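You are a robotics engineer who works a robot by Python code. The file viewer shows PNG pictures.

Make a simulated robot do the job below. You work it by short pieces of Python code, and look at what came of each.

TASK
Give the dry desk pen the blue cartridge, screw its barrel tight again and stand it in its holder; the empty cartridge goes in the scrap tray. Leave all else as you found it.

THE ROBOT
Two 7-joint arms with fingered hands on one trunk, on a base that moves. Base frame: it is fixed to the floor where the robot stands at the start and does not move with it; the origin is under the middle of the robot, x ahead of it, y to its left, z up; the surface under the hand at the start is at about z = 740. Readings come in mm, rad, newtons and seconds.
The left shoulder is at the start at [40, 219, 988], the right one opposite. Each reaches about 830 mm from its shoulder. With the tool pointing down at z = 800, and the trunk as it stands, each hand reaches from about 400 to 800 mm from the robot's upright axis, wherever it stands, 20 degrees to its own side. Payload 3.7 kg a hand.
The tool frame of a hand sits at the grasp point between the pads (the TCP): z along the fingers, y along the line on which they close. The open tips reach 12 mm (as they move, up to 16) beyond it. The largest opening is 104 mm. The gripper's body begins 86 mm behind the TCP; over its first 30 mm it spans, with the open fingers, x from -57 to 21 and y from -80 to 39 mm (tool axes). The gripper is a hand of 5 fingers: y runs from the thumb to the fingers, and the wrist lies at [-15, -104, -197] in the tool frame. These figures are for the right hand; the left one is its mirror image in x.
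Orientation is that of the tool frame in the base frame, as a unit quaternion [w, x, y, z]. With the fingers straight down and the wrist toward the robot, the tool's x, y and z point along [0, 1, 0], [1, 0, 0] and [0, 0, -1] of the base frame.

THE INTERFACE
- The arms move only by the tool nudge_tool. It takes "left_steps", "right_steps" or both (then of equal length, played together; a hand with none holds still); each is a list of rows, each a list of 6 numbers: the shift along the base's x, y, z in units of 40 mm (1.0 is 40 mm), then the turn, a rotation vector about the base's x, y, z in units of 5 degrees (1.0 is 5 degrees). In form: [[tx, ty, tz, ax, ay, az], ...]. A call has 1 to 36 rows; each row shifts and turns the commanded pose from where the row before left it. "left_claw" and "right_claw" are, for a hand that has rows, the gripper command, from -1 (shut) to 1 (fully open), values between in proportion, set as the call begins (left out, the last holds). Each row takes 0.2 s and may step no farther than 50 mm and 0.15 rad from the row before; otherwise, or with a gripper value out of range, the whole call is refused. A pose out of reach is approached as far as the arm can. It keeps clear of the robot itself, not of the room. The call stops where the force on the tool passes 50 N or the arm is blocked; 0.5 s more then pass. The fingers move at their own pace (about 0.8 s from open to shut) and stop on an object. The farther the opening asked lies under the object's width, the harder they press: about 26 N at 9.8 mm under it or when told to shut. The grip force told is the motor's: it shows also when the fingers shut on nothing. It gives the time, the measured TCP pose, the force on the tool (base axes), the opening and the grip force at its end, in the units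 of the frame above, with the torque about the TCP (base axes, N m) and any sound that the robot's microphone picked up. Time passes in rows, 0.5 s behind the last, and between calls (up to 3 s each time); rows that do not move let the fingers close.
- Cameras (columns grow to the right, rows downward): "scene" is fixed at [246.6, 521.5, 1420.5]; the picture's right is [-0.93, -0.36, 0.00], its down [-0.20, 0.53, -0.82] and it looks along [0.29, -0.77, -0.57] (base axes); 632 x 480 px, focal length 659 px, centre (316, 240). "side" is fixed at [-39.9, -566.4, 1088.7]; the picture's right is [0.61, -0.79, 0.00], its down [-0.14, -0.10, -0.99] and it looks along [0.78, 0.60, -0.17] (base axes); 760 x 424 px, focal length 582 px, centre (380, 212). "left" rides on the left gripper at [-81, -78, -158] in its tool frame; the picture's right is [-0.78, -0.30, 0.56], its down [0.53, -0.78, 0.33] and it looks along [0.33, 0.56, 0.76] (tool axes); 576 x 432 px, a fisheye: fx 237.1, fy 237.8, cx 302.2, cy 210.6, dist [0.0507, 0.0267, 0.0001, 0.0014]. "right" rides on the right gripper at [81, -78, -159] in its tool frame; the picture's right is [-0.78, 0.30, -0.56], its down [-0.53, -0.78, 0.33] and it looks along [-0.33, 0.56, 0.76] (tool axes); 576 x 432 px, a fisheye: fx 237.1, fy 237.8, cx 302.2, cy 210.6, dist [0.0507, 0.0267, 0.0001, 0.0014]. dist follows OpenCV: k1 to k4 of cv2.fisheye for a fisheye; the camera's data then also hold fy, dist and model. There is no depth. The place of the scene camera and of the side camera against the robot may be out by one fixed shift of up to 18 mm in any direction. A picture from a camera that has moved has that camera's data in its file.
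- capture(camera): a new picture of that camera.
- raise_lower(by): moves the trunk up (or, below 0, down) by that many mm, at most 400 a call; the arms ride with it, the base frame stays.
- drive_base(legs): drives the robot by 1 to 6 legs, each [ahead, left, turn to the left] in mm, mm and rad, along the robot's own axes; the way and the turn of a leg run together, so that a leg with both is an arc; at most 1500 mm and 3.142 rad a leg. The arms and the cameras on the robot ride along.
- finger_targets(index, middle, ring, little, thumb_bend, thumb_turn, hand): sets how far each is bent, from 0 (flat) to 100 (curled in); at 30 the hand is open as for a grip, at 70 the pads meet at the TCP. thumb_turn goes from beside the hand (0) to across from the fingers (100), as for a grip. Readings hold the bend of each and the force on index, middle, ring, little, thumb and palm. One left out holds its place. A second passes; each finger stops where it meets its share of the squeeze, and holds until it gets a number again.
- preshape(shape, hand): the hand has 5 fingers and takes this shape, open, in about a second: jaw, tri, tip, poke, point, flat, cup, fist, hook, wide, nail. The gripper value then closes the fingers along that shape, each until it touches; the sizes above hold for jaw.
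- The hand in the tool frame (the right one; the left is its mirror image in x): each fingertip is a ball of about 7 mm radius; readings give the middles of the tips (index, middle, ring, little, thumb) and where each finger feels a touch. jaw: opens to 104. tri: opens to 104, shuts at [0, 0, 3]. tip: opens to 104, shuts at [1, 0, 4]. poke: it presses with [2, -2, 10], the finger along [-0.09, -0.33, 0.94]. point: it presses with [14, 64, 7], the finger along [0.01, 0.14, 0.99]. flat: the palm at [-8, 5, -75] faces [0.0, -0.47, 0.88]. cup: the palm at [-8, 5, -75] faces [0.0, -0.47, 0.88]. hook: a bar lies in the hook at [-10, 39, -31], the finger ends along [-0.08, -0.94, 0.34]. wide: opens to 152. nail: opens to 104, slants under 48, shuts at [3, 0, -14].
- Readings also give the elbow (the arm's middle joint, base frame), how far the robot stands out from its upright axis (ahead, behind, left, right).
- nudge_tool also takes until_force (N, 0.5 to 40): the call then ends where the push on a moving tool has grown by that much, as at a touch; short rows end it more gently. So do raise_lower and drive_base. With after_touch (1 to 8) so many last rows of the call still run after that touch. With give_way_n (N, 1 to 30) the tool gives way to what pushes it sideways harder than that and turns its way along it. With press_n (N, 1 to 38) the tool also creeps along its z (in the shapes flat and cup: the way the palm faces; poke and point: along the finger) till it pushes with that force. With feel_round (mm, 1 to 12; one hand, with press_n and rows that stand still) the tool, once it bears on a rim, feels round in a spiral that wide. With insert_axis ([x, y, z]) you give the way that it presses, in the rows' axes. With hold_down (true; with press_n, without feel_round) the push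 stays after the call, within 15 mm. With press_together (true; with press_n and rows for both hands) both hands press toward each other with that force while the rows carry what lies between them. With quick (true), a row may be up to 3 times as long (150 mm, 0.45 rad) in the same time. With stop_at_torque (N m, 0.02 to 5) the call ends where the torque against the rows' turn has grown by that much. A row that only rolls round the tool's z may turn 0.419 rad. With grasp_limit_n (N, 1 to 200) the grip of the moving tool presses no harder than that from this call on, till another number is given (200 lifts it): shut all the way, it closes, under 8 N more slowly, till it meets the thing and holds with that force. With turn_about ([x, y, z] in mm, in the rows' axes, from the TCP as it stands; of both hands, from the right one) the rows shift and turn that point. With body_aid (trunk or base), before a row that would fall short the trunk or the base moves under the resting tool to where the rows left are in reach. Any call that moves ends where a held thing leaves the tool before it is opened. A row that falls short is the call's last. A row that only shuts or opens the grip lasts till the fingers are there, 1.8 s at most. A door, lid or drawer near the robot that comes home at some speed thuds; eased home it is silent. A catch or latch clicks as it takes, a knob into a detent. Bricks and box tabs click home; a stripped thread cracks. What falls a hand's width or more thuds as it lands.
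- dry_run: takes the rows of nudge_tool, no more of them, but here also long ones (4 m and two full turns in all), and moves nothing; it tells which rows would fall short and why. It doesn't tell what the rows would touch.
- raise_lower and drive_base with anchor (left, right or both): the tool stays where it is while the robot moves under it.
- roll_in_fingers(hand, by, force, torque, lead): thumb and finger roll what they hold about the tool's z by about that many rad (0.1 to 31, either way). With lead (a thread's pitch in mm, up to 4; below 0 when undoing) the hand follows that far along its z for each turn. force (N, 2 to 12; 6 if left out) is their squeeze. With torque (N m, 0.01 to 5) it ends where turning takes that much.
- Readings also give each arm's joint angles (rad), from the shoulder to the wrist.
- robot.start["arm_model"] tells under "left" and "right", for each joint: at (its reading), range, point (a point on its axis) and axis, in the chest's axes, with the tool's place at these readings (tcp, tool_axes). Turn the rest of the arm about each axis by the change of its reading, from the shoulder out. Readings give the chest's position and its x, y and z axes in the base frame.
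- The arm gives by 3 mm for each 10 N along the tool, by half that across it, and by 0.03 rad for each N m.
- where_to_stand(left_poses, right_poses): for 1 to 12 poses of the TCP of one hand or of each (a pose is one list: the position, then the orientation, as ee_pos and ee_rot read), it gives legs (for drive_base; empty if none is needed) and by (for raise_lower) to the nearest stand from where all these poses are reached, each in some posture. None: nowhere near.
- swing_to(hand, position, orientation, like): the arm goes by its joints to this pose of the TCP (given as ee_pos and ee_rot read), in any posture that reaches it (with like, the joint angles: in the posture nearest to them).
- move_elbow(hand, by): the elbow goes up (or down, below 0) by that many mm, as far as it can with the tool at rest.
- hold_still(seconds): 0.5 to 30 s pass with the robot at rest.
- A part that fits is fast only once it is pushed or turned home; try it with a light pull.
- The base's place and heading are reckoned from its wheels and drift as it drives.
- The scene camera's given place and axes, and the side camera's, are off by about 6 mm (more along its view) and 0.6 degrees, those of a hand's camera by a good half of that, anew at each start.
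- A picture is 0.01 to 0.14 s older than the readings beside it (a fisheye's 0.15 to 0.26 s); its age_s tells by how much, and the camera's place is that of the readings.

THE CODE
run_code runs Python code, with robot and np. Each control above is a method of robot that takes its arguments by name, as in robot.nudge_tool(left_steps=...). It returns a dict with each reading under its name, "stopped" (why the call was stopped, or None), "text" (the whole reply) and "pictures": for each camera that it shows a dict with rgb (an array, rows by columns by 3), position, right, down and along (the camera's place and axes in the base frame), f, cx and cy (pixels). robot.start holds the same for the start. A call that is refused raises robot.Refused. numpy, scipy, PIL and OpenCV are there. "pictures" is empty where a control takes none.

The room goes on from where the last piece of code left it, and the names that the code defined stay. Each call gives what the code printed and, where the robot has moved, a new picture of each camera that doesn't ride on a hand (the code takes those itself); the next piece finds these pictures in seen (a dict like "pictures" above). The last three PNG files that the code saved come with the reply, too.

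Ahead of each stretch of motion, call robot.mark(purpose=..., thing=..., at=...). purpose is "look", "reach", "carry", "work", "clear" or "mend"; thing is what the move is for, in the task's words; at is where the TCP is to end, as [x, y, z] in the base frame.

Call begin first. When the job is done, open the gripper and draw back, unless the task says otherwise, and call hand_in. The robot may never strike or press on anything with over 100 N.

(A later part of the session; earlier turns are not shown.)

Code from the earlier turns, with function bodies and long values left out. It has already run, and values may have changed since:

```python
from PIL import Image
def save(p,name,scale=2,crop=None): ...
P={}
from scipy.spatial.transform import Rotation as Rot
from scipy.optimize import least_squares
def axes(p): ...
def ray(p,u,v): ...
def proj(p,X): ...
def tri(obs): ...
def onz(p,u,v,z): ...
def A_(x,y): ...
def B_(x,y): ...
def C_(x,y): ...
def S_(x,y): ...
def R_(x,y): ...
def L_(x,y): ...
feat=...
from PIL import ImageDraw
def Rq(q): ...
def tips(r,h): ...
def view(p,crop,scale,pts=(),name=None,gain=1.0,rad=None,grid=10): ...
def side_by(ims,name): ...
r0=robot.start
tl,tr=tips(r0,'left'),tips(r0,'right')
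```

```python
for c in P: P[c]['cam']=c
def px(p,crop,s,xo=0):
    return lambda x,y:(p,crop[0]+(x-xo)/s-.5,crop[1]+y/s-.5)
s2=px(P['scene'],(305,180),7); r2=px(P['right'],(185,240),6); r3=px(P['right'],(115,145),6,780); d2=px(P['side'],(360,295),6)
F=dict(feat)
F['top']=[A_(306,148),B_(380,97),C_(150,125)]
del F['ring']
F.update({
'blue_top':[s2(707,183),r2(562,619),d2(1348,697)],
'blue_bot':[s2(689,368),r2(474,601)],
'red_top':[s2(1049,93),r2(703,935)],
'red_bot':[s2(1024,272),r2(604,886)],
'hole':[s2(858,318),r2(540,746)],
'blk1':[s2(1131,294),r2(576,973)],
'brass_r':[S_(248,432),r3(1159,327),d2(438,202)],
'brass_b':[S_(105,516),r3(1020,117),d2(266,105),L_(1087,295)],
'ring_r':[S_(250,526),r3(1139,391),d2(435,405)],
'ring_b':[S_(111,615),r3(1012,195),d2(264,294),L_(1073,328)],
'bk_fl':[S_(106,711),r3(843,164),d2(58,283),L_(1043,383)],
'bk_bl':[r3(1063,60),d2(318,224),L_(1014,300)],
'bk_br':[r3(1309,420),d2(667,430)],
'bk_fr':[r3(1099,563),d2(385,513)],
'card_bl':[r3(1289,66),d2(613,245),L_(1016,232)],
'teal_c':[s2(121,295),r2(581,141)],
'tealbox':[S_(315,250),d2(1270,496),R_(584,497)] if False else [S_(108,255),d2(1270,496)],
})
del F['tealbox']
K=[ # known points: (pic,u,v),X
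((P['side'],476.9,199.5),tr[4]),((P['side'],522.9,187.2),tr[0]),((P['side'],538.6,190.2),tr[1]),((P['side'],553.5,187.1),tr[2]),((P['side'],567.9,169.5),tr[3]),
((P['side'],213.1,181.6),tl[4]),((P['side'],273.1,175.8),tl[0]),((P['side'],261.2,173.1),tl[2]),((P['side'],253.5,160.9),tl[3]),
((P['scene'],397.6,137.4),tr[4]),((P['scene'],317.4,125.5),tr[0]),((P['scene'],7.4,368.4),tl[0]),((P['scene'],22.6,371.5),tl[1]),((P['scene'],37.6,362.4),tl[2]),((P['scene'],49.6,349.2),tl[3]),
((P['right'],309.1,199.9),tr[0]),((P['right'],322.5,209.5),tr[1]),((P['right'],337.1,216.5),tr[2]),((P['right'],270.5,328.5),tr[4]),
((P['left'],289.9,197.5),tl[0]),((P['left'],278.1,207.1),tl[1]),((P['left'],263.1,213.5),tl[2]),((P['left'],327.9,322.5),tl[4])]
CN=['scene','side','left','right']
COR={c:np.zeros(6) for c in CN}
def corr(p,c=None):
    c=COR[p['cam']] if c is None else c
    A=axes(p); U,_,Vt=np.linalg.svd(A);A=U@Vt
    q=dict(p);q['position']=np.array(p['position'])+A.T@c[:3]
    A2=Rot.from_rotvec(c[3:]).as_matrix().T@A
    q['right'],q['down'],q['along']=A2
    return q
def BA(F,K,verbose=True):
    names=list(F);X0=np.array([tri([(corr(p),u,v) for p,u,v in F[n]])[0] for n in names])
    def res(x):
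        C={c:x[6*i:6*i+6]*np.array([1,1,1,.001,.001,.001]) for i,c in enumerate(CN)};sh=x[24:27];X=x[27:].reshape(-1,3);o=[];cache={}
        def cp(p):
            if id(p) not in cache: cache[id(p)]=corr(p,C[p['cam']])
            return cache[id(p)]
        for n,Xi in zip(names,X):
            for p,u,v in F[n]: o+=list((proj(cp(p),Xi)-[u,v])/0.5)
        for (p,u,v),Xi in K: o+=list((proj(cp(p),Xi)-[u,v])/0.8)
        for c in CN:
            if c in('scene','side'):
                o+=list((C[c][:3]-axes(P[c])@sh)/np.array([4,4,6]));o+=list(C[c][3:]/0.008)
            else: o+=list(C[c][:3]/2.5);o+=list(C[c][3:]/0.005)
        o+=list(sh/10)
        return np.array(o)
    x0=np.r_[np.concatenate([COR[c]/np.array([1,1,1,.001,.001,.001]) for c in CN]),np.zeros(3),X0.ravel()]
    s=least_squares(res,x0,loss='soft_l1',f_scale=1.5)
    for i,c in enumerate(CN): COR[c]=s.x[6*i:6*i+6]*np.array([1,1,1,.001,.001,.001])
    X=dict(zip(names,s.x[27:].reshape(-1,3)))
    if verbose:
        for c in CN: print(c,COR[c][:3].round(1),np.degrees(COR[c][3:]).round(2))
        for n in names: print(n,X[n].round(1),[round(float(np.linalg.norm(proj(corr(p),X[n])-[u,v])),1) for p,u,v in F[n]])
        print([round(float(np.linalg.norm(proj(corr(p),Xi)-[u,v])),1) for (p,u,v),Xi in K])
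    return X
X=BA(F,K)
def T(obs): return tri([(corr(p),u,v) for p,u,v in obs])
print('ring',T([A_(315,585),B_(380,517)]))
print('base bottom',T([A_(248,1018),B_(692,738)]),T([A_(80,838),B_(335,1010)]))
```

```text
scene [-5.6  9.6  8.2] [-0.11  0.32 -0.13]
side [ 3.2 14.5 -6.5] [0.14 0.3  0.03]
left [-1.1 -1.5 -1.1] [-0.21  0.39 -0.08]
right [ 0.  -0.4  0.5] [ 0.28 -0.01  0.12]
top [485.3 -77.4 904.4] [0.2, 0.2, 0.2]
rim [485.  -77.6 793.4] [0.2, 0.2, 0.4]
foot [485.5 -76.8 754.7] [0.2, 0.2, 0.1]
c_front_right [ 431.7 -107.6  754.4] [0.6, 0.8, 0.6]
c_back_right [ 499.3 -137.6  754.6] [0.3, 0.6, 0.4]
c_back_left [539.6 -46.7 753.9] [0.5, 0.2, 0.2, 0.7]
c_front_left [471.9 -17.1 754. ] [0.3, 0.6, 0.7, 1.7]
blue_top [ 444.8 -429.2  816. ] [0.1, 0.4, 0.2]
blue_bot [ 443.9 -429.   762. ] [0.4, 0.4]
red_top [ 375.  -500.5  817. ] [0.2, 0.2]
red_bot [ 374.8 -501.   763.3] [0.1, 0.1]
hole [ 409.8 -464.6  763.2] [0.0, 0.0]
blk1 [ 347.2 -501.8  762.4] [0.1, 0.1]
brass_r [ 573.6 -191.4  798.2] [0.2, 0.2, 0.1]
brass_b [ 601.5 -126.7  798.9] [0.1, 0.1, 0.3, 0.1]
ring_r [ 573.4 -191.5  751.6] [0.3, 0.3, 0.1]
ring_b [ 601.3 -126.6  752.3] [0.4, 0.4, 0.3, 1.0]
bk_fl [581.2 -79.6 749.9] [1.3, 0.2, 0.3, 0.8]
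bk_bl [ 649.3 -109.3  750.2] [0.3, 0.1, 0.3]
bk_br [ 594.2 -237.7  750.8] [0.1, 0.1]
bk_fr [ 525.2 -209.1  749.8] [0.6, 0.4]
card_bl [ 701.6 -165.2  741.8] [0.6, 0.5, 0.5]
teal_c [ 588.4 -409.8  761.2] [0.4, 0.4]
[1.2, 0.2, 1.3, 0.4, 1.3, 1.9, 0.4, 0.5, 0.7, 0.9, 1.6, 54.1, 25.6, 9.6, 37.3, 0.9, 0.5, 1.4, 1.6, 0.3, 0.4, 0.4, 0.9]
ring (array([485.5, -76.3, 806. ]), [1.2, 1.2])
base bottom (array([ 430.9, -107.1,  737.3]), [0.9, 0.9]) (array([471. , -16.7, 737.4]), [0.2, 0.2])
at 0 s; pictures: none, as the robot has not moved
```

```python
K[11:15]=[((P['scene'],7.4,368.4),tl[3]),((P['scene'],22.6,371.5),tl[2]),((P['scene'],37.6,362.4),tl[1]),((P['scene'],49.6,349.2),tl[0])]
X=BA(F,K)
print('ring',T([A_(315,585),B_(380,517)]))
print('base bottom',T([A_(248,1018),B_(692,738)]),T([A_(80,838),B_(335,1010)]))
sc=corr(P['scene']);rc=corr(P['right']);lc=corr(P['left'])
print('tray rim')
for a,b in [((80,535),(280,58)),((205,695),(62,135)),((598,580),(195,488)),((455,428),(405,400))]:
    print(T([s2(*a),r2(*b)]))
print('table edge',[onz(sc,u,v,739) for u,v in [(300,472),(450,343),(590,222)]],[onz(lc,u/2,v/2,739) for u,v in [(840,657),(1140,636),(482,632)]])
print('card top',T([(P['scene'],127,112),R_(642,101)]), T([(P['scene'],383,203),(P['scene'],383,203.1)]) if 0 else onz(sc,384,204,740))
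import inspect
for n in ['nudge_tool','dry_run','swing_to','preshape','roll_in_fingers','finger_targets','where_to_stand','mark','hold_still','capture']:
    try: print(n,inspect.signature(getattr(robot,n)))
    except Exception as e: print(n,e)
```

```text
scene [-1.4  5.3 18. ] [-0.28  0.14 -0.09]
side [ 6.6 15.9 -2.1] [ 0.28  0.1  -0.03]
left [-2.5 -1.9 -2.1] [-0.27  0.81 -0.18]
right [-0.2  0.4  1.8] [ 0.43  0.01 -0.  ]
top [484.6 -80.  905.8] [0.3, 0.2, 0.2]
rim [484.5 -80.1 795.7] [0.1, 0.3, 0.3]
foot [485.  -79.3 757.3] [0.1, 0.1, 0.1]
c_front_right [ 431.9 -109.9  756.8] [0.5, 0.7, 0.6]
c_back_right [ 498.9 -139.5  757.1] [0.2, 0.6, 0.4]
c_back_left [538.5 -49.3 756.7] [0.4, 0.2, 0.1, 1.2]
c_front_left [471.2 -20.  756.6] [0.3, 0.9, 0.5, 1.5]
blue_top [ 445.7 -428.7  817.4] [0.3, 0.3, 0.3]
blue_bot [ 444.9 -429.   762.8] [0.3, 0.3]
red_top [ 376.5 -500.8  816.7] [0.1, 0.1]
red_bot [ 376.4 -501.2  763.3] [0.0, 0.0]
hole [ 411.1 -464.8  763.6] [0.0, 0.0]
blk1 [ 349.1 -502.   762.6] [0.0, 0.0]
brass_r [ 572.5 -192.6  800.4] [0.3, 0.3, 0.0]
brass_b [ 600.  -128.4  801.3] [0.2, 0.0, 0.4, 0.3]
ring_r [ 572.4 -192.6  754.3] [0.2, 0.2, 0.1]
ring_b [ 599.8 -128.3  755.2] [0.4, 0.4, 0.3, 1.1]
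bk_fl [579.8 -81.7 752.7] [1.5, 0.2, 0.3, 1.0]
bk_bl [ 647.5 -110.9  753.1] [0.3, 0.1, 0.2]
bk_br [ 593.3 -238.3  753.5] [0.1, 0.1]
bk_fr [ 524.8 -210.2  752.3] [0.7, 0.4]
card_bl [ 699.3 -166.3  745.1] [0.6, 0.6, 0.8]
teal_c [ 588.2 -409.4  762.6] [0.2, 0.2]
[0.4, 0.1, 1.1, 0.5, 1.2, 1.1, 0.5, 0.9, 1.1, 0.9, 0.8, 0.3, 0.3, 0.4, 0.4, 0.6, 0.2, 1.3, 1.3, 0.4, 0.7, 0.5, 1.3]
ring (array([484.8, -78.9, 808.2]), [1.0, 1.0])
base bottom (array([ 431. , -109.5,  739.9]), [0.7, 0.7]) (array([470.5, -19.8, 740.3]), [0.0, 0.0])
tray rim
(array([ 562.8, -311.7,  760.9]), [0.2, 0.2])
(array([ 513.7, -267. ,  758.9]), [1.7, 1.7])
(array([ 443.8, -342. ,  758.2]), [0.6, 0.6])
(array([ 491.9, -387.9,  759.4]), [1.4, 1.4])
table edge [array([438.3,  68.4, 739. ]), array([ 316.6, -210.1,  739. ]), array([ 138.7, -619.6,  739. ])] [array([482.2, 159.2, 739. ]), array([391.9, -37.9, 739. ]), array([636. , 508.8, 739. ])]
card top (array([ 831.2, -235. , 1004.6]), [0.5, 0.5]) [ 510.5 -542.3  740. ]
nudge_tool (**given)
dry_run (**given)
swing_to (**given)
preshape (**given)
roll_in_fingers (**given)
finger_targets (**given)
where_to_stand (**given)
mark (**given)
hold_still (**given)
capture (**given)
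at 0 s; pictures: none, as the robot has not moved
```

```python
from scipy.spatial.transform import Slerp
S=dict(robot.start)
def upd(r):
    for k,v in r.items():
        if k!='pictures': S[k]=v
    return r
def pose(h): return np.array(S[h+'_ee_pos'],float),Rq(S[h+'_ee_rot'])
def quat(R):
    q=R.as_quat();return [float(q[3]),float(q[0]),float(q[1]),float(q[2])]
R0=Rot.from_matrix(np.array([[0,1,0],[1,0,0],[0,0,-1]],float).T)
def Rdown(yaw): return Rot.from_euler('z',yaw,degrees=True)*R0
def Rside(az,pitch):
    a,p=np.radians([az,pitch]);z=np.array([np.cos(a)*np.cos(p),np.sin(a)*np.cos(p),-np.sin(p)])
    y=np.array([-np.sin(a),np.cos(a),0]);x=np.cross(y,z)
    return Rot.from_matrix(np.array([x,y,z]).T)
def rows_from(ps,Rs):
    return [list(map(float,np.r_[(ps[i+1]-ps[i])/40,np.degrees((Rs[i+1]*Rs[i].inv()).as_rotvec())/5])) for i in range(len(ps)-1)]
def path(h,way,Rt=None,n=10,ease=True,rot_span=(0,1),start=None):
    # way: via points (corners are rounded), last one is the goal
    p0,Ra=start if start is not None else pose(h)
    W=np.array([p0]+[np.array(w,float) for w in way])
    for _ in range(3):
        if len(W)>2:
            N=[W[0]]
            for i in range(1,len(W)-1):
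                a,b,c=W[i-1],W[i],W[i+1]
                da=min(.25*np.linalg.norm(b-a),25);dc=min(.25*np.linalg.norm(c-b),25)
                N+=[b+(a-b)/np.linalg.norm(a-b)*da,b+(c-b)/np.linalg.norm(c-b)*dc]
            W=np.array(N+[W[-1]])
    s=np.r_[0,np.cumsum(np.linalg.norm(np.diff(W,axis=0),axis=1)+1e-9)];s/=s[-1]
    t=np.linspace(0,1,n+1)
    if ease: t=0.4*t+0.6*(3*t**2-2*t**3)
    ps=np.array([np.interp(t,s,W[:,k]) for k in range(3)]).T
    Rt=Ra if Rt is None else Rt
    tr_=np.clip((t-rot_span[0])/(rot_span[1]-rot_span[0]),0,1)
    rv=(Rt*Ra.inv()).as_rotvec()
    return rows_from(ps,[Rot.from_rotvec(rv*x)*Ra for x in tr_])
def show(r,hs=('left','right'),full=False):
    print('stopped:',r.get('stopped'),'t',r.get('time_s'))
    for h in hs:
        print(h,'pos',r[h+'_ee_pos'],'rot',r[h+'_ee_rot'],'F',r[h+'_contact_force'],'T',r[h+'_torque'],'gap',r[h+'_finger_gap'],'grip',r[h+'_finger_force'],'ff',r[h+'_finger forces'])
        print('   tips',r[h+'_fingertips'],'elbow',r[h+'_elbow'])
    for l in r['text'].split('\n'):
        k=l.split(':')[0]
        if full or k not in robot.start: print('  |',l)
PEN=np.array([484.7,-79.8])
for az,pi in [(-90,25),(-75,25),(-100,25)]:
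    RL=Rside(az,pi);goal=np.r_[PEN,808]
    rl=path('left',[goal-RL.apply([0,0,70]),goal],RL,n=20,rot_span=(0,.75))
    rr=path('right',[np.r_[PEN,960],np.r_[PEN,862]],Rdown(40),n=20,rot_span=(0,.7))
    print(az,pi,robot.dry_run(left_steps=rl,right_steps=rr)['text'])
```

```text
-90 25 every row is in reach
left fingertips at the last pose, as now bent (base frame): [[541.0, -86.0, 813.0], [542.0, -79.0, 797.0], [543.0, -69.0, 783.0], [540.0, -45.0, 778.0], [424.0, -82.0, 808.0]]
right fingertips at the last pose, as now bent (base frame): [[524.0, -37.0, 862.0], [536.0, -50.0, 861.0], [547.0, -63.0, 865.0], [555.0, -76.0, 884.0], [439.0, -117.0, 863.0]]
-75 25 every row is in reach
left fingertips at the last pose, as now bent (base frame): [[540.0, -70.0, 813.0], [540.0, -64.0, 797.0], [538.0, -53.0, 783.0], [529.0, -31.0, 778.0], [426.0, -97.0, 808.0]]
right fingertips at the last pose, as now bent (base frame): [[524.0, -37.0, 862.0], [536.0, -50.0, 861.0], [547.0, -63.0, 865.0], [555.0, -76.0, 884.0], [439.0, -117.0, 863.0]]
-100 25 every row is in reach
left fingertips at the last pose, as now bent (base frame): [[539.0, -96.0, 813.0], [541.0, -90.0, 797.0], [544.0, -79.0, 784.0], [545.0, -55.0, 778.0], [424.0, -72.0, 808.0]]
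right fingertips at the last pose, as now bent (base frame): [[524.0, -37.0, 862.0], [536.0, -50.0, 861.0], [547.0, -63.0, 865.0], [555.0, -76.0, 884.0], [439.0, -117.0, 863.0]]
at 0 s; pictures: scene, side
```

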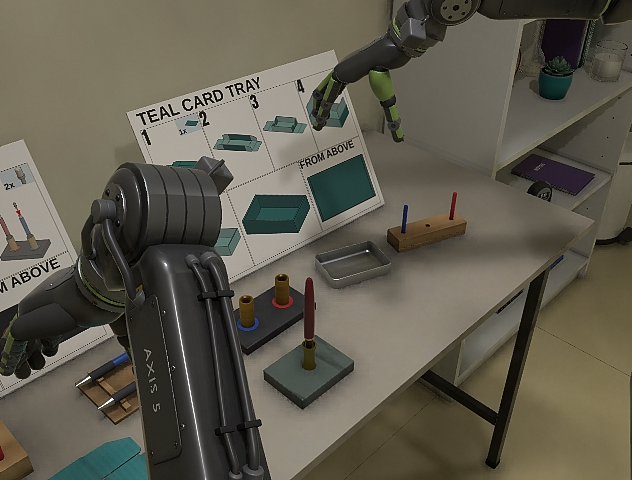

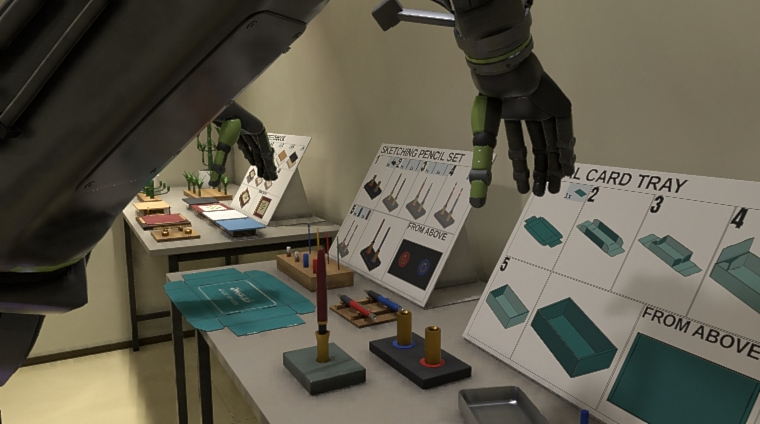

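```python
robot.mark(purpose='reach',thing='desk pen',at=[484.7,-79.8,862])
r=upd(robot.preshape(shape='tip',hand='right'))
r=upd(robot.preshape(shape='tip',hand='left'))
show(r,full=True)
def cap(c):
    r=robot.capture(camera=c);p=r['pictures'][c];p['cam']=c;return p
a,b=cap('left'),cap('right')
side_by([view(a,(100,100,450,400),2,grid=50),view(b,(150,100,500,400),2,grid=50)],'a.png')
```

```text
stopped: None t 1.8
left pos [584.3, 185.8, 971.4] rot [-0.001, 0.707, 0.707, 0.001] F [-0.6, 0.1, -0.1] T [0.0, 0.0, 0.0] gap 103.0 grip 0.1 ff [0.1, 0.0, 0.1, 0.0, 0.0, 0.1]
   tips [[-1.3, 57.4, 2.5], [9.1, -3.5, -41.7], [24.2, -7.9, -49.7], [35.7, -9.4, -54.4], [-0.3, -58.8, 2.1]] elbow [313.9, 374.3, 998.3]
right pos [502.3, -319.7, 997.1] rot [-0.002, 0.707, 0.707, 0.0] F [-0.5, -0.8, -0.1] T [0.0, -0.03, -0.01] gap 103.8 grip 0.0 ff [0.0, 0.0, 0.0, 0.0, 0.1, 0.0]
   tips [[1.3, 57.0, 2.1], [-8.7, -4.8, -47.0], [-24.8, -6.5, -54.4], [-35.7, -8.1, -61.4], [-0.4, -60.3, 1.8]] elbow [130.5, -448.9, 1184.2]
  | time_s: 1.8
  | left_ee_pos: [584.3, 185.8, 971.4]
  | left_ee_rot: [-0.001, 0.707, 0.707, 0.001]
  | left_contact_force: [-0.6, 0.1, -0.1]
  | left_torque: [0.0, 0.0, 0.0]
  | left_finger_gap: 103.0
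  | left_finger_force: 0.1
  | left_shape: tip
  | left_bend: [31.0, 90.0, 92.0, 92.0, 30.0, 97.0]
  | left_finger forces: [0.1, 0.0, 0.1, 0.0, 0.0, 0.1]
  | left_fingertips: [[-1.3, 57.4, 2.5], [9.1, -3.5, -41.7], [24.2, -7.9, -49.7], [35.7, -9.4, -54.4], [-0.3, -58.8, 2.1]]
  | left_joint angles: [1.573, 0.571, -0.949, 1.497, 1.018, -1.737, 0.71]
  | left_elbow: [313.9, 374.3, 998.3]
  | right_ee_pos: [502.3, -319.7, 997.1]
  | right_ee_rot: [-0.002, 0.707, 0.707, 0.0]
  | right_contact_force: [-0.5, -0.8, -0.1]
  | right_torque: [0.0, -0.03, -0.01]
  | right_finger_gap: 103.8
  | right_finger_force: 0.0
  | right_shape: tip
  | right_bend: [30.0, 93.0, 95.0, 96.0, 30.0, 97.0]
  | right_finger forces: [0.0, 0.0, 0.0, 0.0, 0.1, 0.0]
  | right_fingertips: [[1.3, 57.0, 2.1], [-8.7, -4.8, -47.0], [-24.8, -6.5, -54.4], [-35.7, -8.1, -61.4], [-0.4, -60.3, 1.8]]
  | right_joint angles: [-0.344, 2.278, 0.56, 1.719, 1.911, -1.005, 0.567]
  | right_elbow: [130.5, -448.9, 1184.2]
  | trunk travel left (down, up): [-225.0, 246.0]
  | robot x, y, heading: [-1.2, 0.9, -0.001]
  | stands out: [651.0, 428.0, 455.0, 533.0]
  | chest position: [0.5, -1.4, 987.6]
  | chest axes: [[1.0, 0.0, -0.0015], [0.0, 1.0, 0.0006], [0.0015, -0.0006, 1.0]]
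at 2 s; pictures: scene, side, a.png
```

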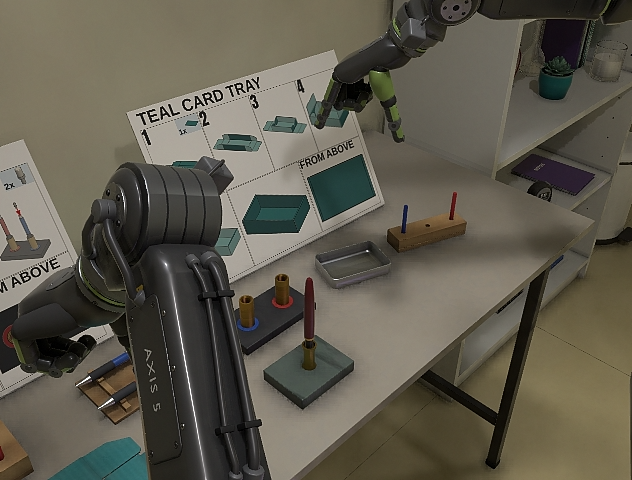

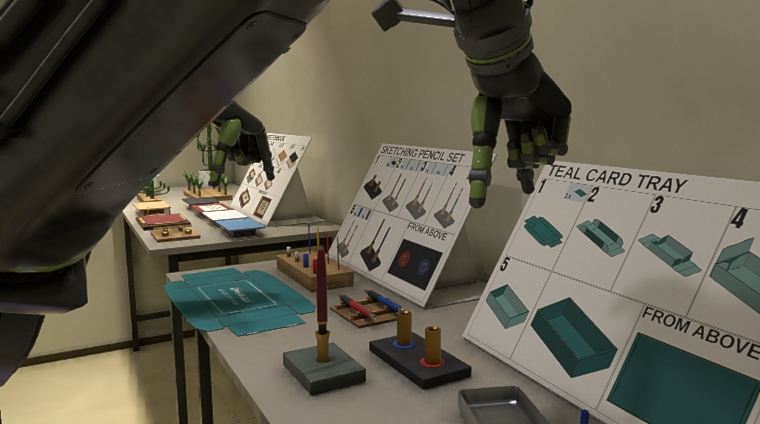

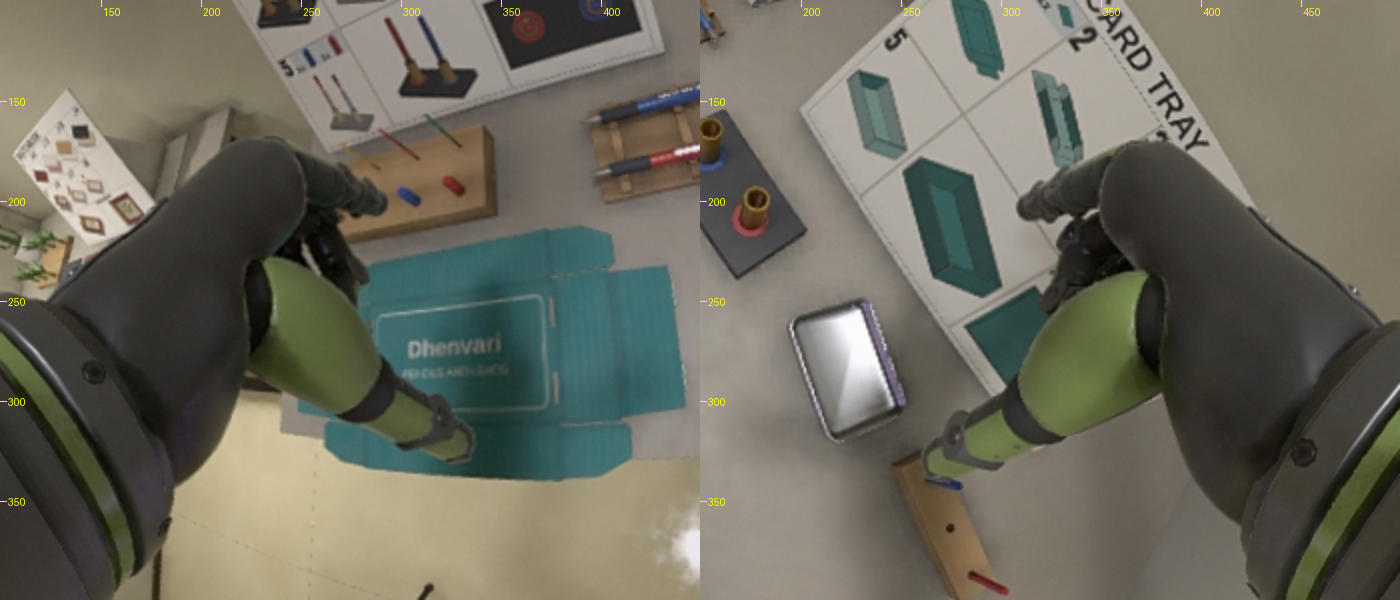

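```python
def claw(g): return float(np.clip(g/52-1,-1,1))
RL=Rside(-90,25);RR=Rdown(40)
gl=np.r_[PEN,810]-RL.apply([0,0,60])
rl=path('left',[gl],RL,n=14)
rr=path('right',[np.r_[PEN[0],PEN[1]-25,975],np.r_[PEN,932]],RR,n=14,rot_span=(0,.9))
print(robot.dry_run(left_steps=rl,right_steps=rr)['text'])
robot.mark(purpose='reach',thing='desk pen',at=[484.7,-79.8,886])
r=upd(robot.nudge_tool(left_steps=rl,right_steps=rr,left_claw=claw(34),right_claw=claw(34)))
show(r)
Q1={c:cap(c) for c in CN};r1=dict(S)
view(Q1['left'],(0,0,576,432),2,grid=50,name='a.png',gain=1.2);view(Q1['right'],(0,0,576,432),2,grid=50,name='b.png',gain=1.2)
```

```text
every row is in reach
left fingertips at the last pose, as now bent (base frame): [[541.0, -29.0, 836.0], [479.0, 16.0, 846.0], [475.0, 30.0, 835.0], [474.0, 39.0, 827.0], [424.0, -28.0, 836.0]]
right fingertips at the last pose, as now bent (base frame): [[528.0, -41.0, 933.0], [487.0, -89.0, 982.0], [495.0, -103.0, 989.0], [501.0, -112.0, 996.0], [438.0, -118.0, 933.0]]
stopped: None t 5.7
left pos [481.7, -25.8, 837.7] rot [0.38, 0.596, 0.597, -0.381] F [-0.8, 0.6, 0.7] T [0.02, -0.02, -0.02] gap 34.8 grip 0.1 ff [0.0, 0.0, 0.0, 0.1, 0.1, 0.0]
   tips [[0.1, 23.7, 3.5], [9.2, -4.0, -46.9], [24.6, -6.2, -55.1], [36.5, -8.0, -62.1], [-0.2, -24.7, 3.1]] elbow [220.7, 369.3, 773.6]
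right pos [484.9, -81.9, 936.2] rot [0.001, 0.421, 0.907, -0.001] F [-0.1, -0.8, -1.1] T [0.01, 0.02, 0.02] gap 33.5 grip 0.0 ff [0.1, 0.1, 0.1, 0.0, 0.0, 0.0]
   tips [[0.7, 24.1, 4.3], [-8.7, -4.8, -47.0], [-24.8, -6.2, -54.9], [-37.0, -7.9, -61.6], [0.2, -25.2, 3.2]] elbow [231.7, -389.0, 1173.1]
  | left joints allow a turn about the tool's z of: [0.524, -2.094]
  | right joints allow a turn about the tool's z of: [0.698, -0.873]
at 6 s; pictures: scene, side, a.png, b.png
```

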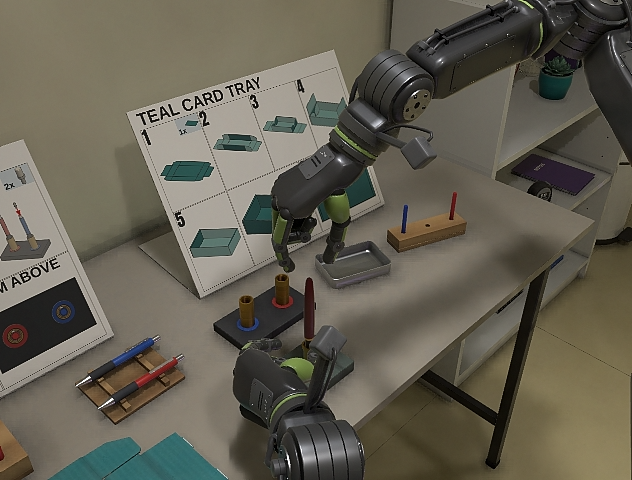

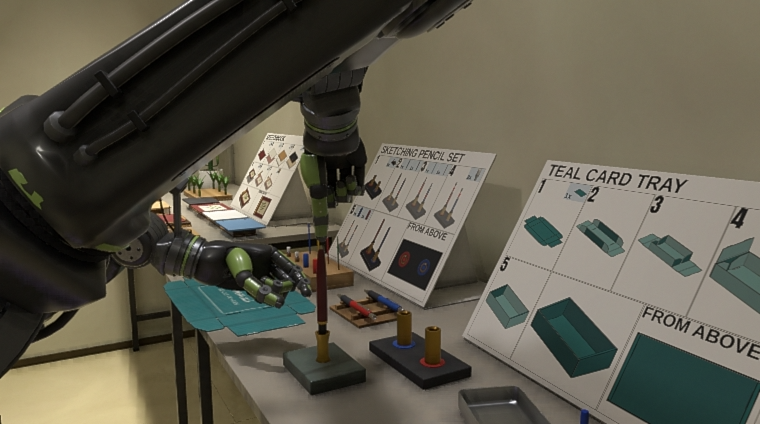

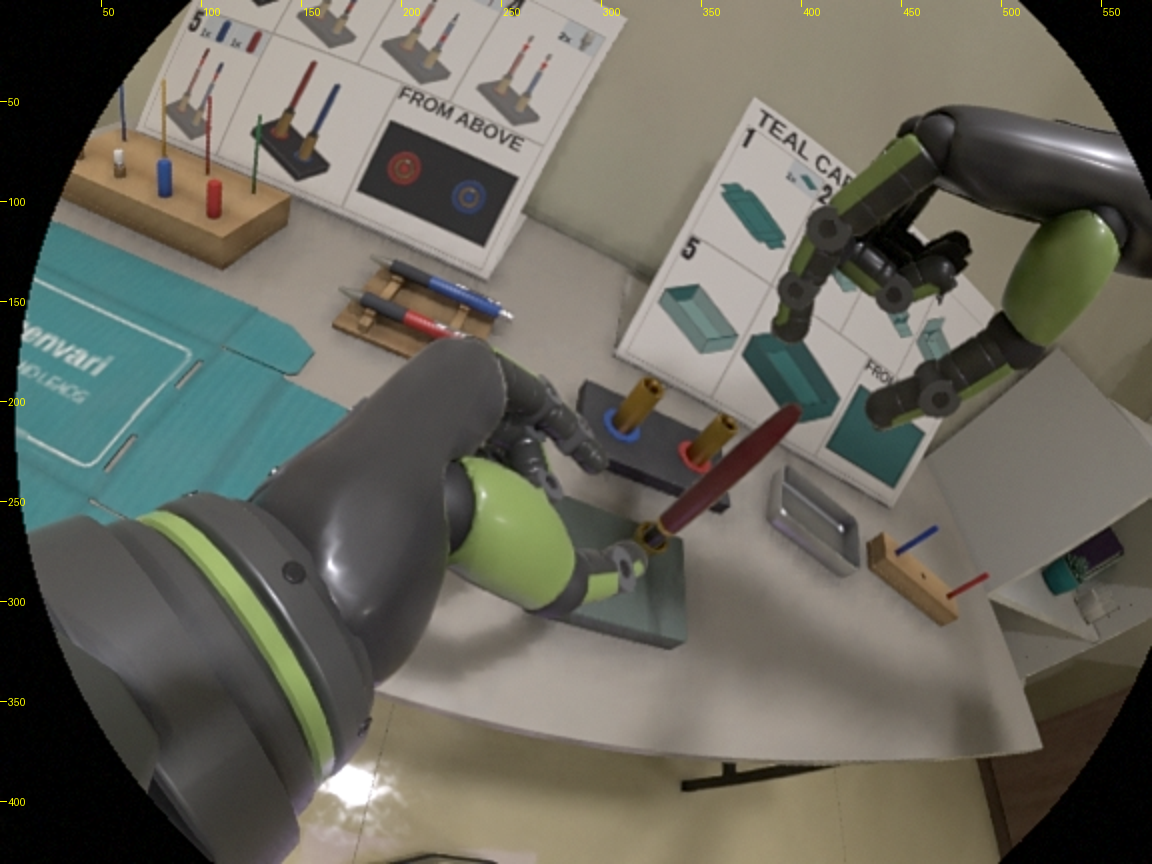

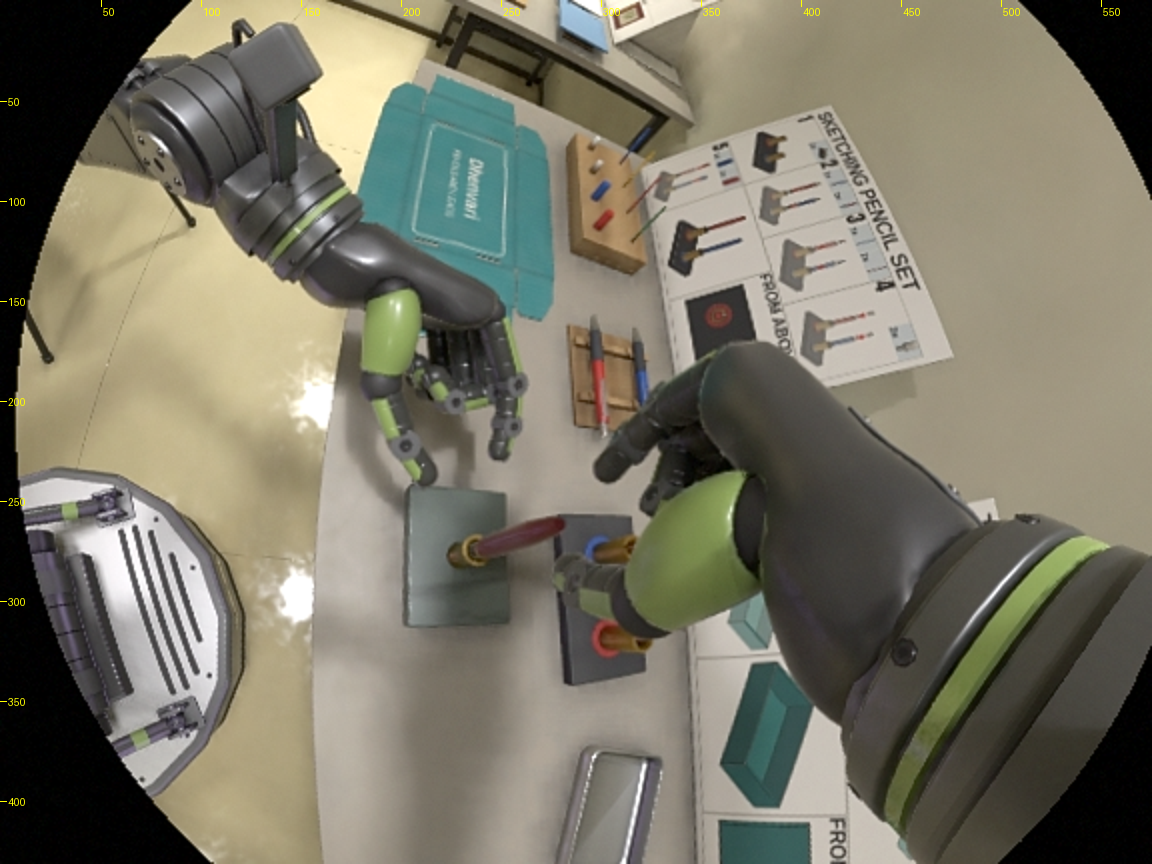

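```python
r=robot.capture(camera='left');print(r.keys());print(r['text'])
def cap(c):
    r=robot.capture(camera=c);p=r['pictures'][c];p['cam']=c
    if 'left_ee_pos' in r: upd(r)
    return p
Q1={c:cap(c) for c in CN};r1=dict(S)
tl1,tr1=tips(r1,'left'),tips(r1,'right')
pts=[X['top'],X['rim'],X['foot'],X['c_front_right'],X['c_back_right'],X['c_front_left'],X['c_back_left'],X['brass_r'],X['brass_b'],X['blue_top'],X['red_top'],X['hole'],tl1[0],tl1[4],tr1[0],tr1[4]]
view(corr(Q1['left']),(280,145,510,330),6,pts,name='a.png',gain=1.3)
view(corr(Q1['right']),(190,200,340,345),7,pts,name='b.png',gain=1.3)
side_by([view(corr(Q1['side']),(255,180,375,400),5,pts,gain=1.4),view(corr(Q1['scene']),(255,230,365,380),7,pts,gain=1.4)],'c.png')
```

```text
dict_keys(['stopped', 'text', 'taken', 'pictures'])
taken
at 6 s; pictures: a.png, b.png, c.png
```

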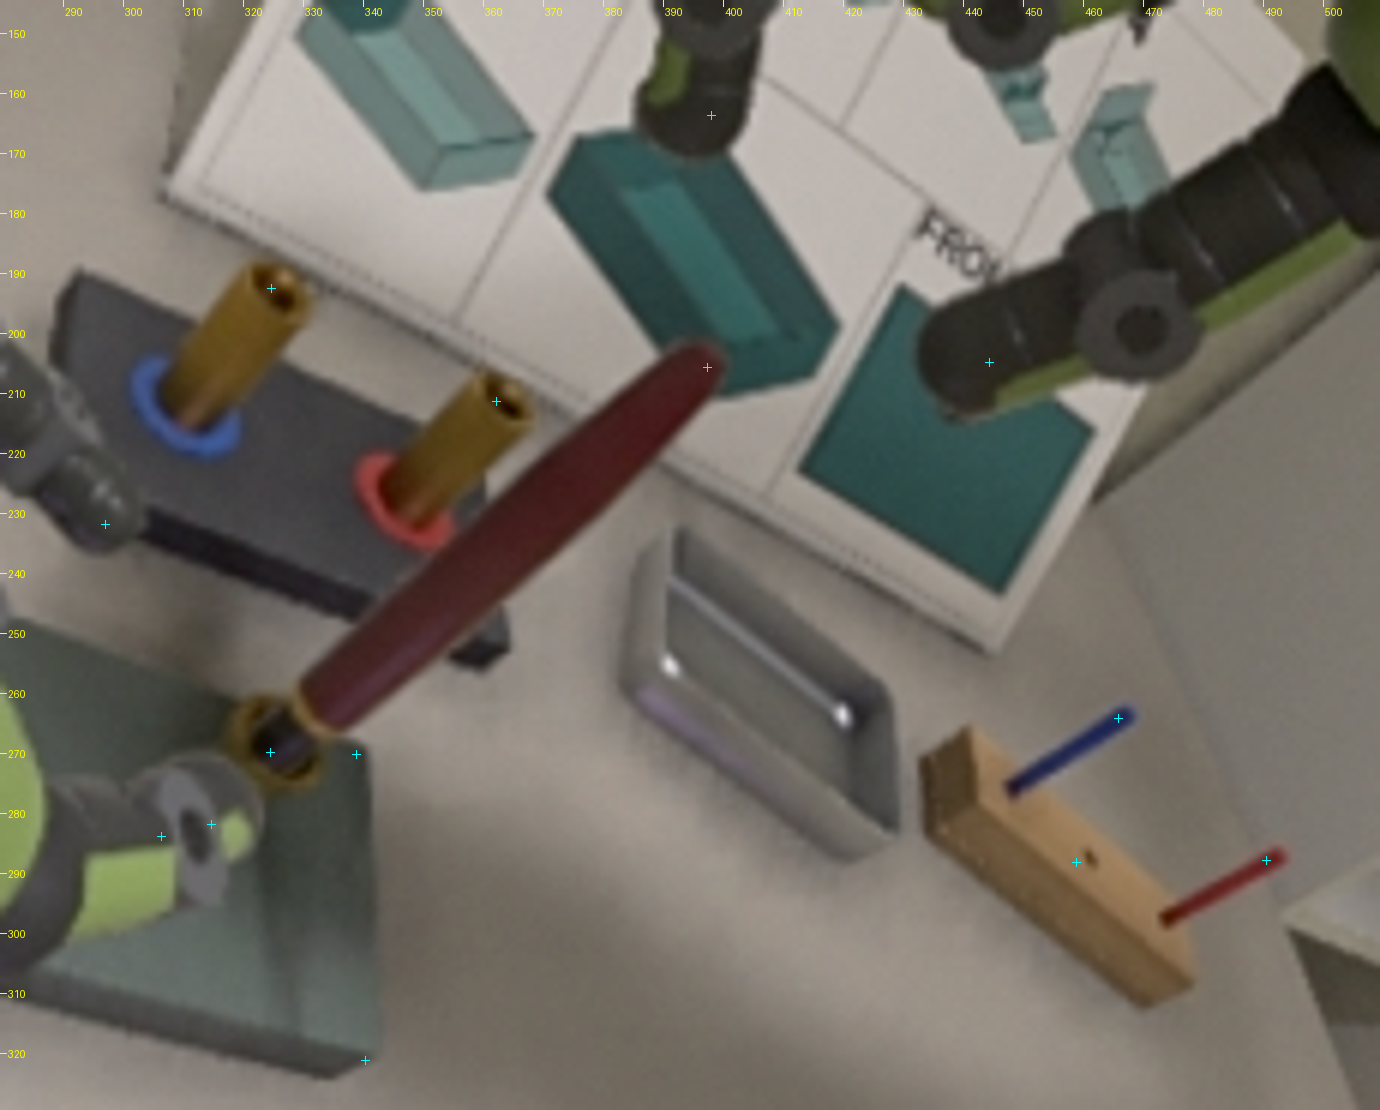

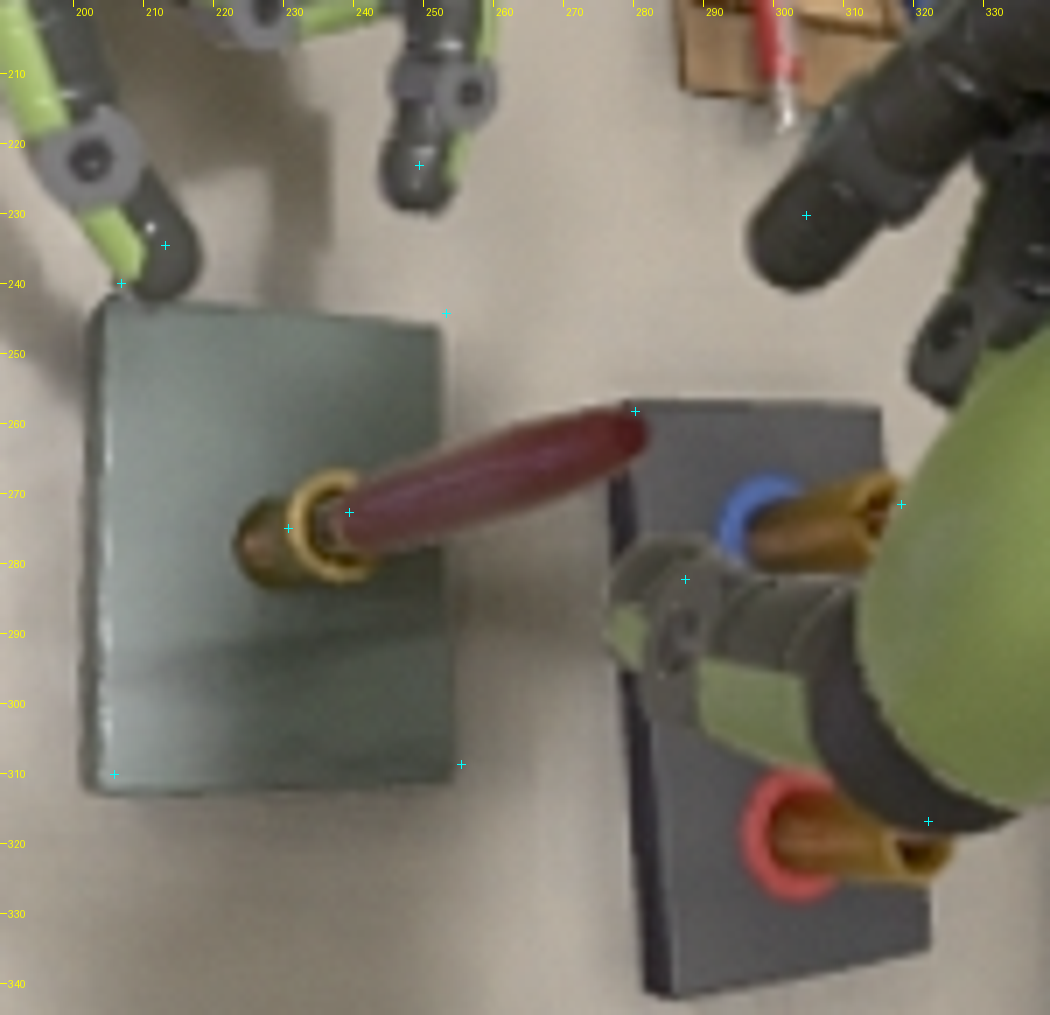

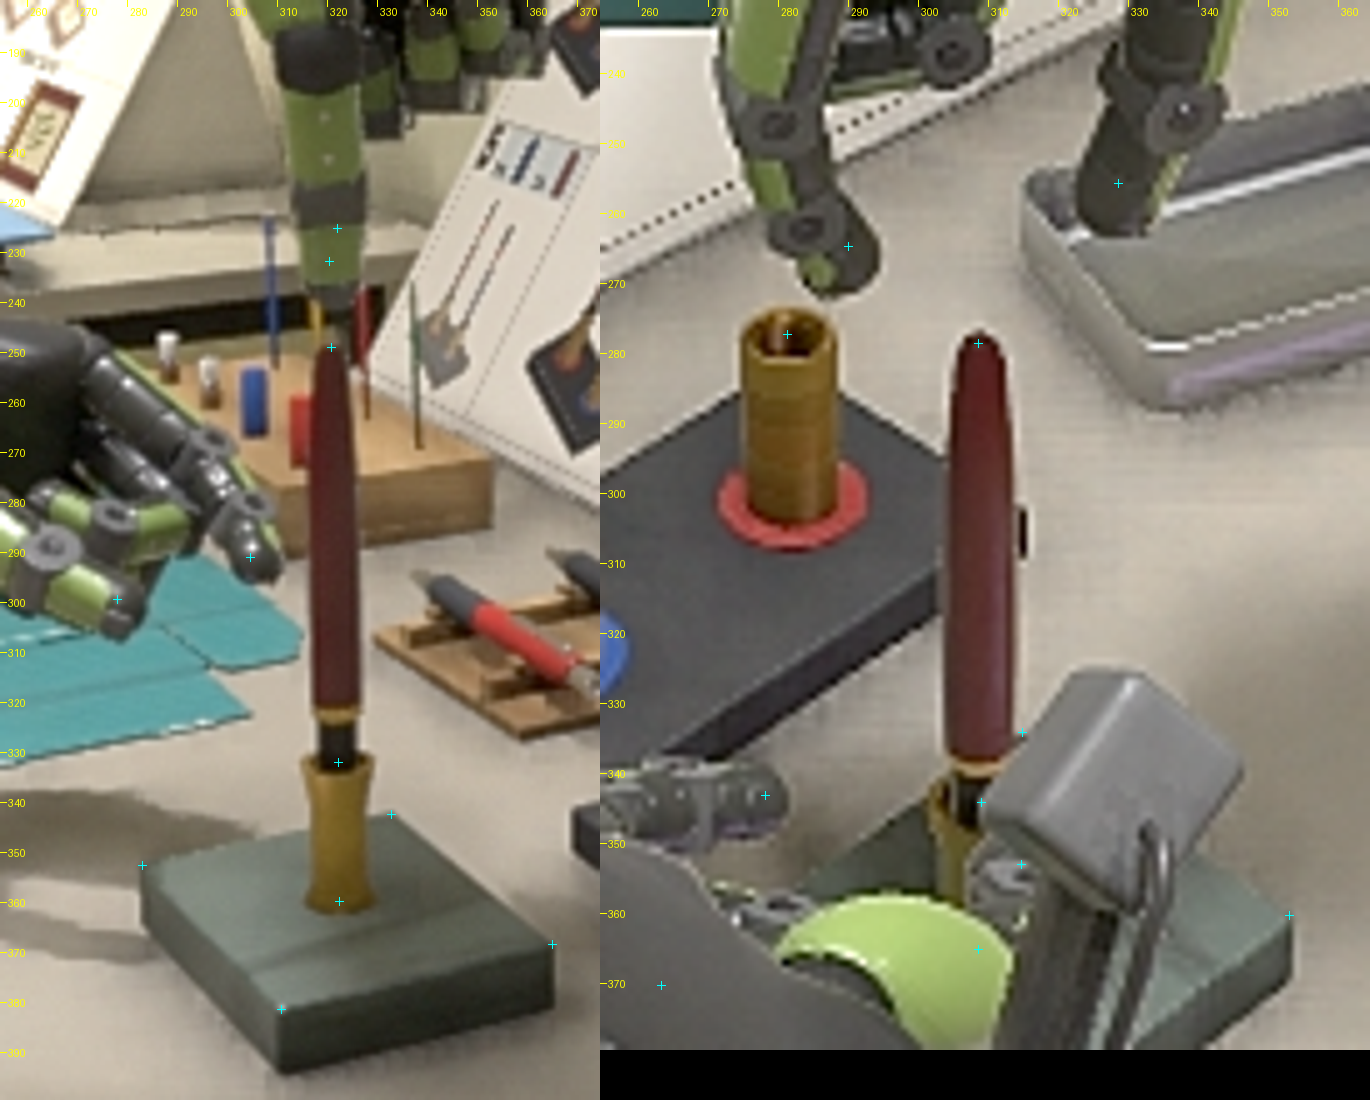

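```python
CT={}
for h in ['left','right']:
    R=Rq(r0[h+'_ee_rot']);A=axes(P[h])
    CT[h]=(R.inv().apply(np.array(P[h]['position'])-r0[h+'_ee_pos']),R.inv()*Rot.from_matrix(A.T))
    print(h,CT[h][0],CT[h][1].as_matrix().T.round(4))
def tcp_from(p):
    h=p['cam'];Rc=Rot.from_matrix(axes(p).T);R=Rc*CT[h][1].inv()
    return np.array(p['position'])-R.apply(CT[h][0]),R
for h in ['left','right']:
    p_,R=tcp_from(Q1[h]);print(h,p_.round(1),np.round(quat(R),4),r1[h+'_ee_pos'],r1[h+'_ee_rot'],Q1[h]['age_s'])
    for i in range(2):
        p_,R=tcp_from(cap(h));print('   ',p_.round(1),np.round(quat(R),4))
print(gl)
```

```text
left [ -83.3  -80.3 -158.6] [[-0.7755 -0.2964  0.5574]
 [ 0.5348 -0.7777  0.3304]
 [ 0.3356  0.5543  0.7616]]
right [  80.02714147  -77.12714147 -160.47803799] [[-0.7772  0.2938 -0.5564]
 [-0.5334 -0.7767  0.335 ]
 [-0.3337  0.5572  0.7604]]
left [483.3 -25.7 836.7] [ 0.3815  0.594   0.5971 -0.381 ] [481.7, -25.8, 837.7] [0.38, 0.596, 0.597, -0.381] 0.194
    [483.3 -25.7 836.7] [ 0.3815  0.594   0.5971 -0.381 ]
    [483.3 -25.7 836.7] [ 0.3815  0.594   0.5971 -0.381 ]
right [482.4 -83.6 934. ] [ 0.0012  0.4207  0.9072 -0.002 ] [484.9, -81.9, 936.2] [0.001, 0.421, 0.907, -0.001] 0.174
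    [482.4 -83.6 934. ] [ 0.0012  0.4207  0.9072 -0.002 ]
    [482.4 -83.6 934. ] [ 0.0012  0.4207  0.9072 -0.002 ]
[484.7        -25.42153278 835.3570957 ]
at 6 s; pictures: none, as the robot has not moved
```

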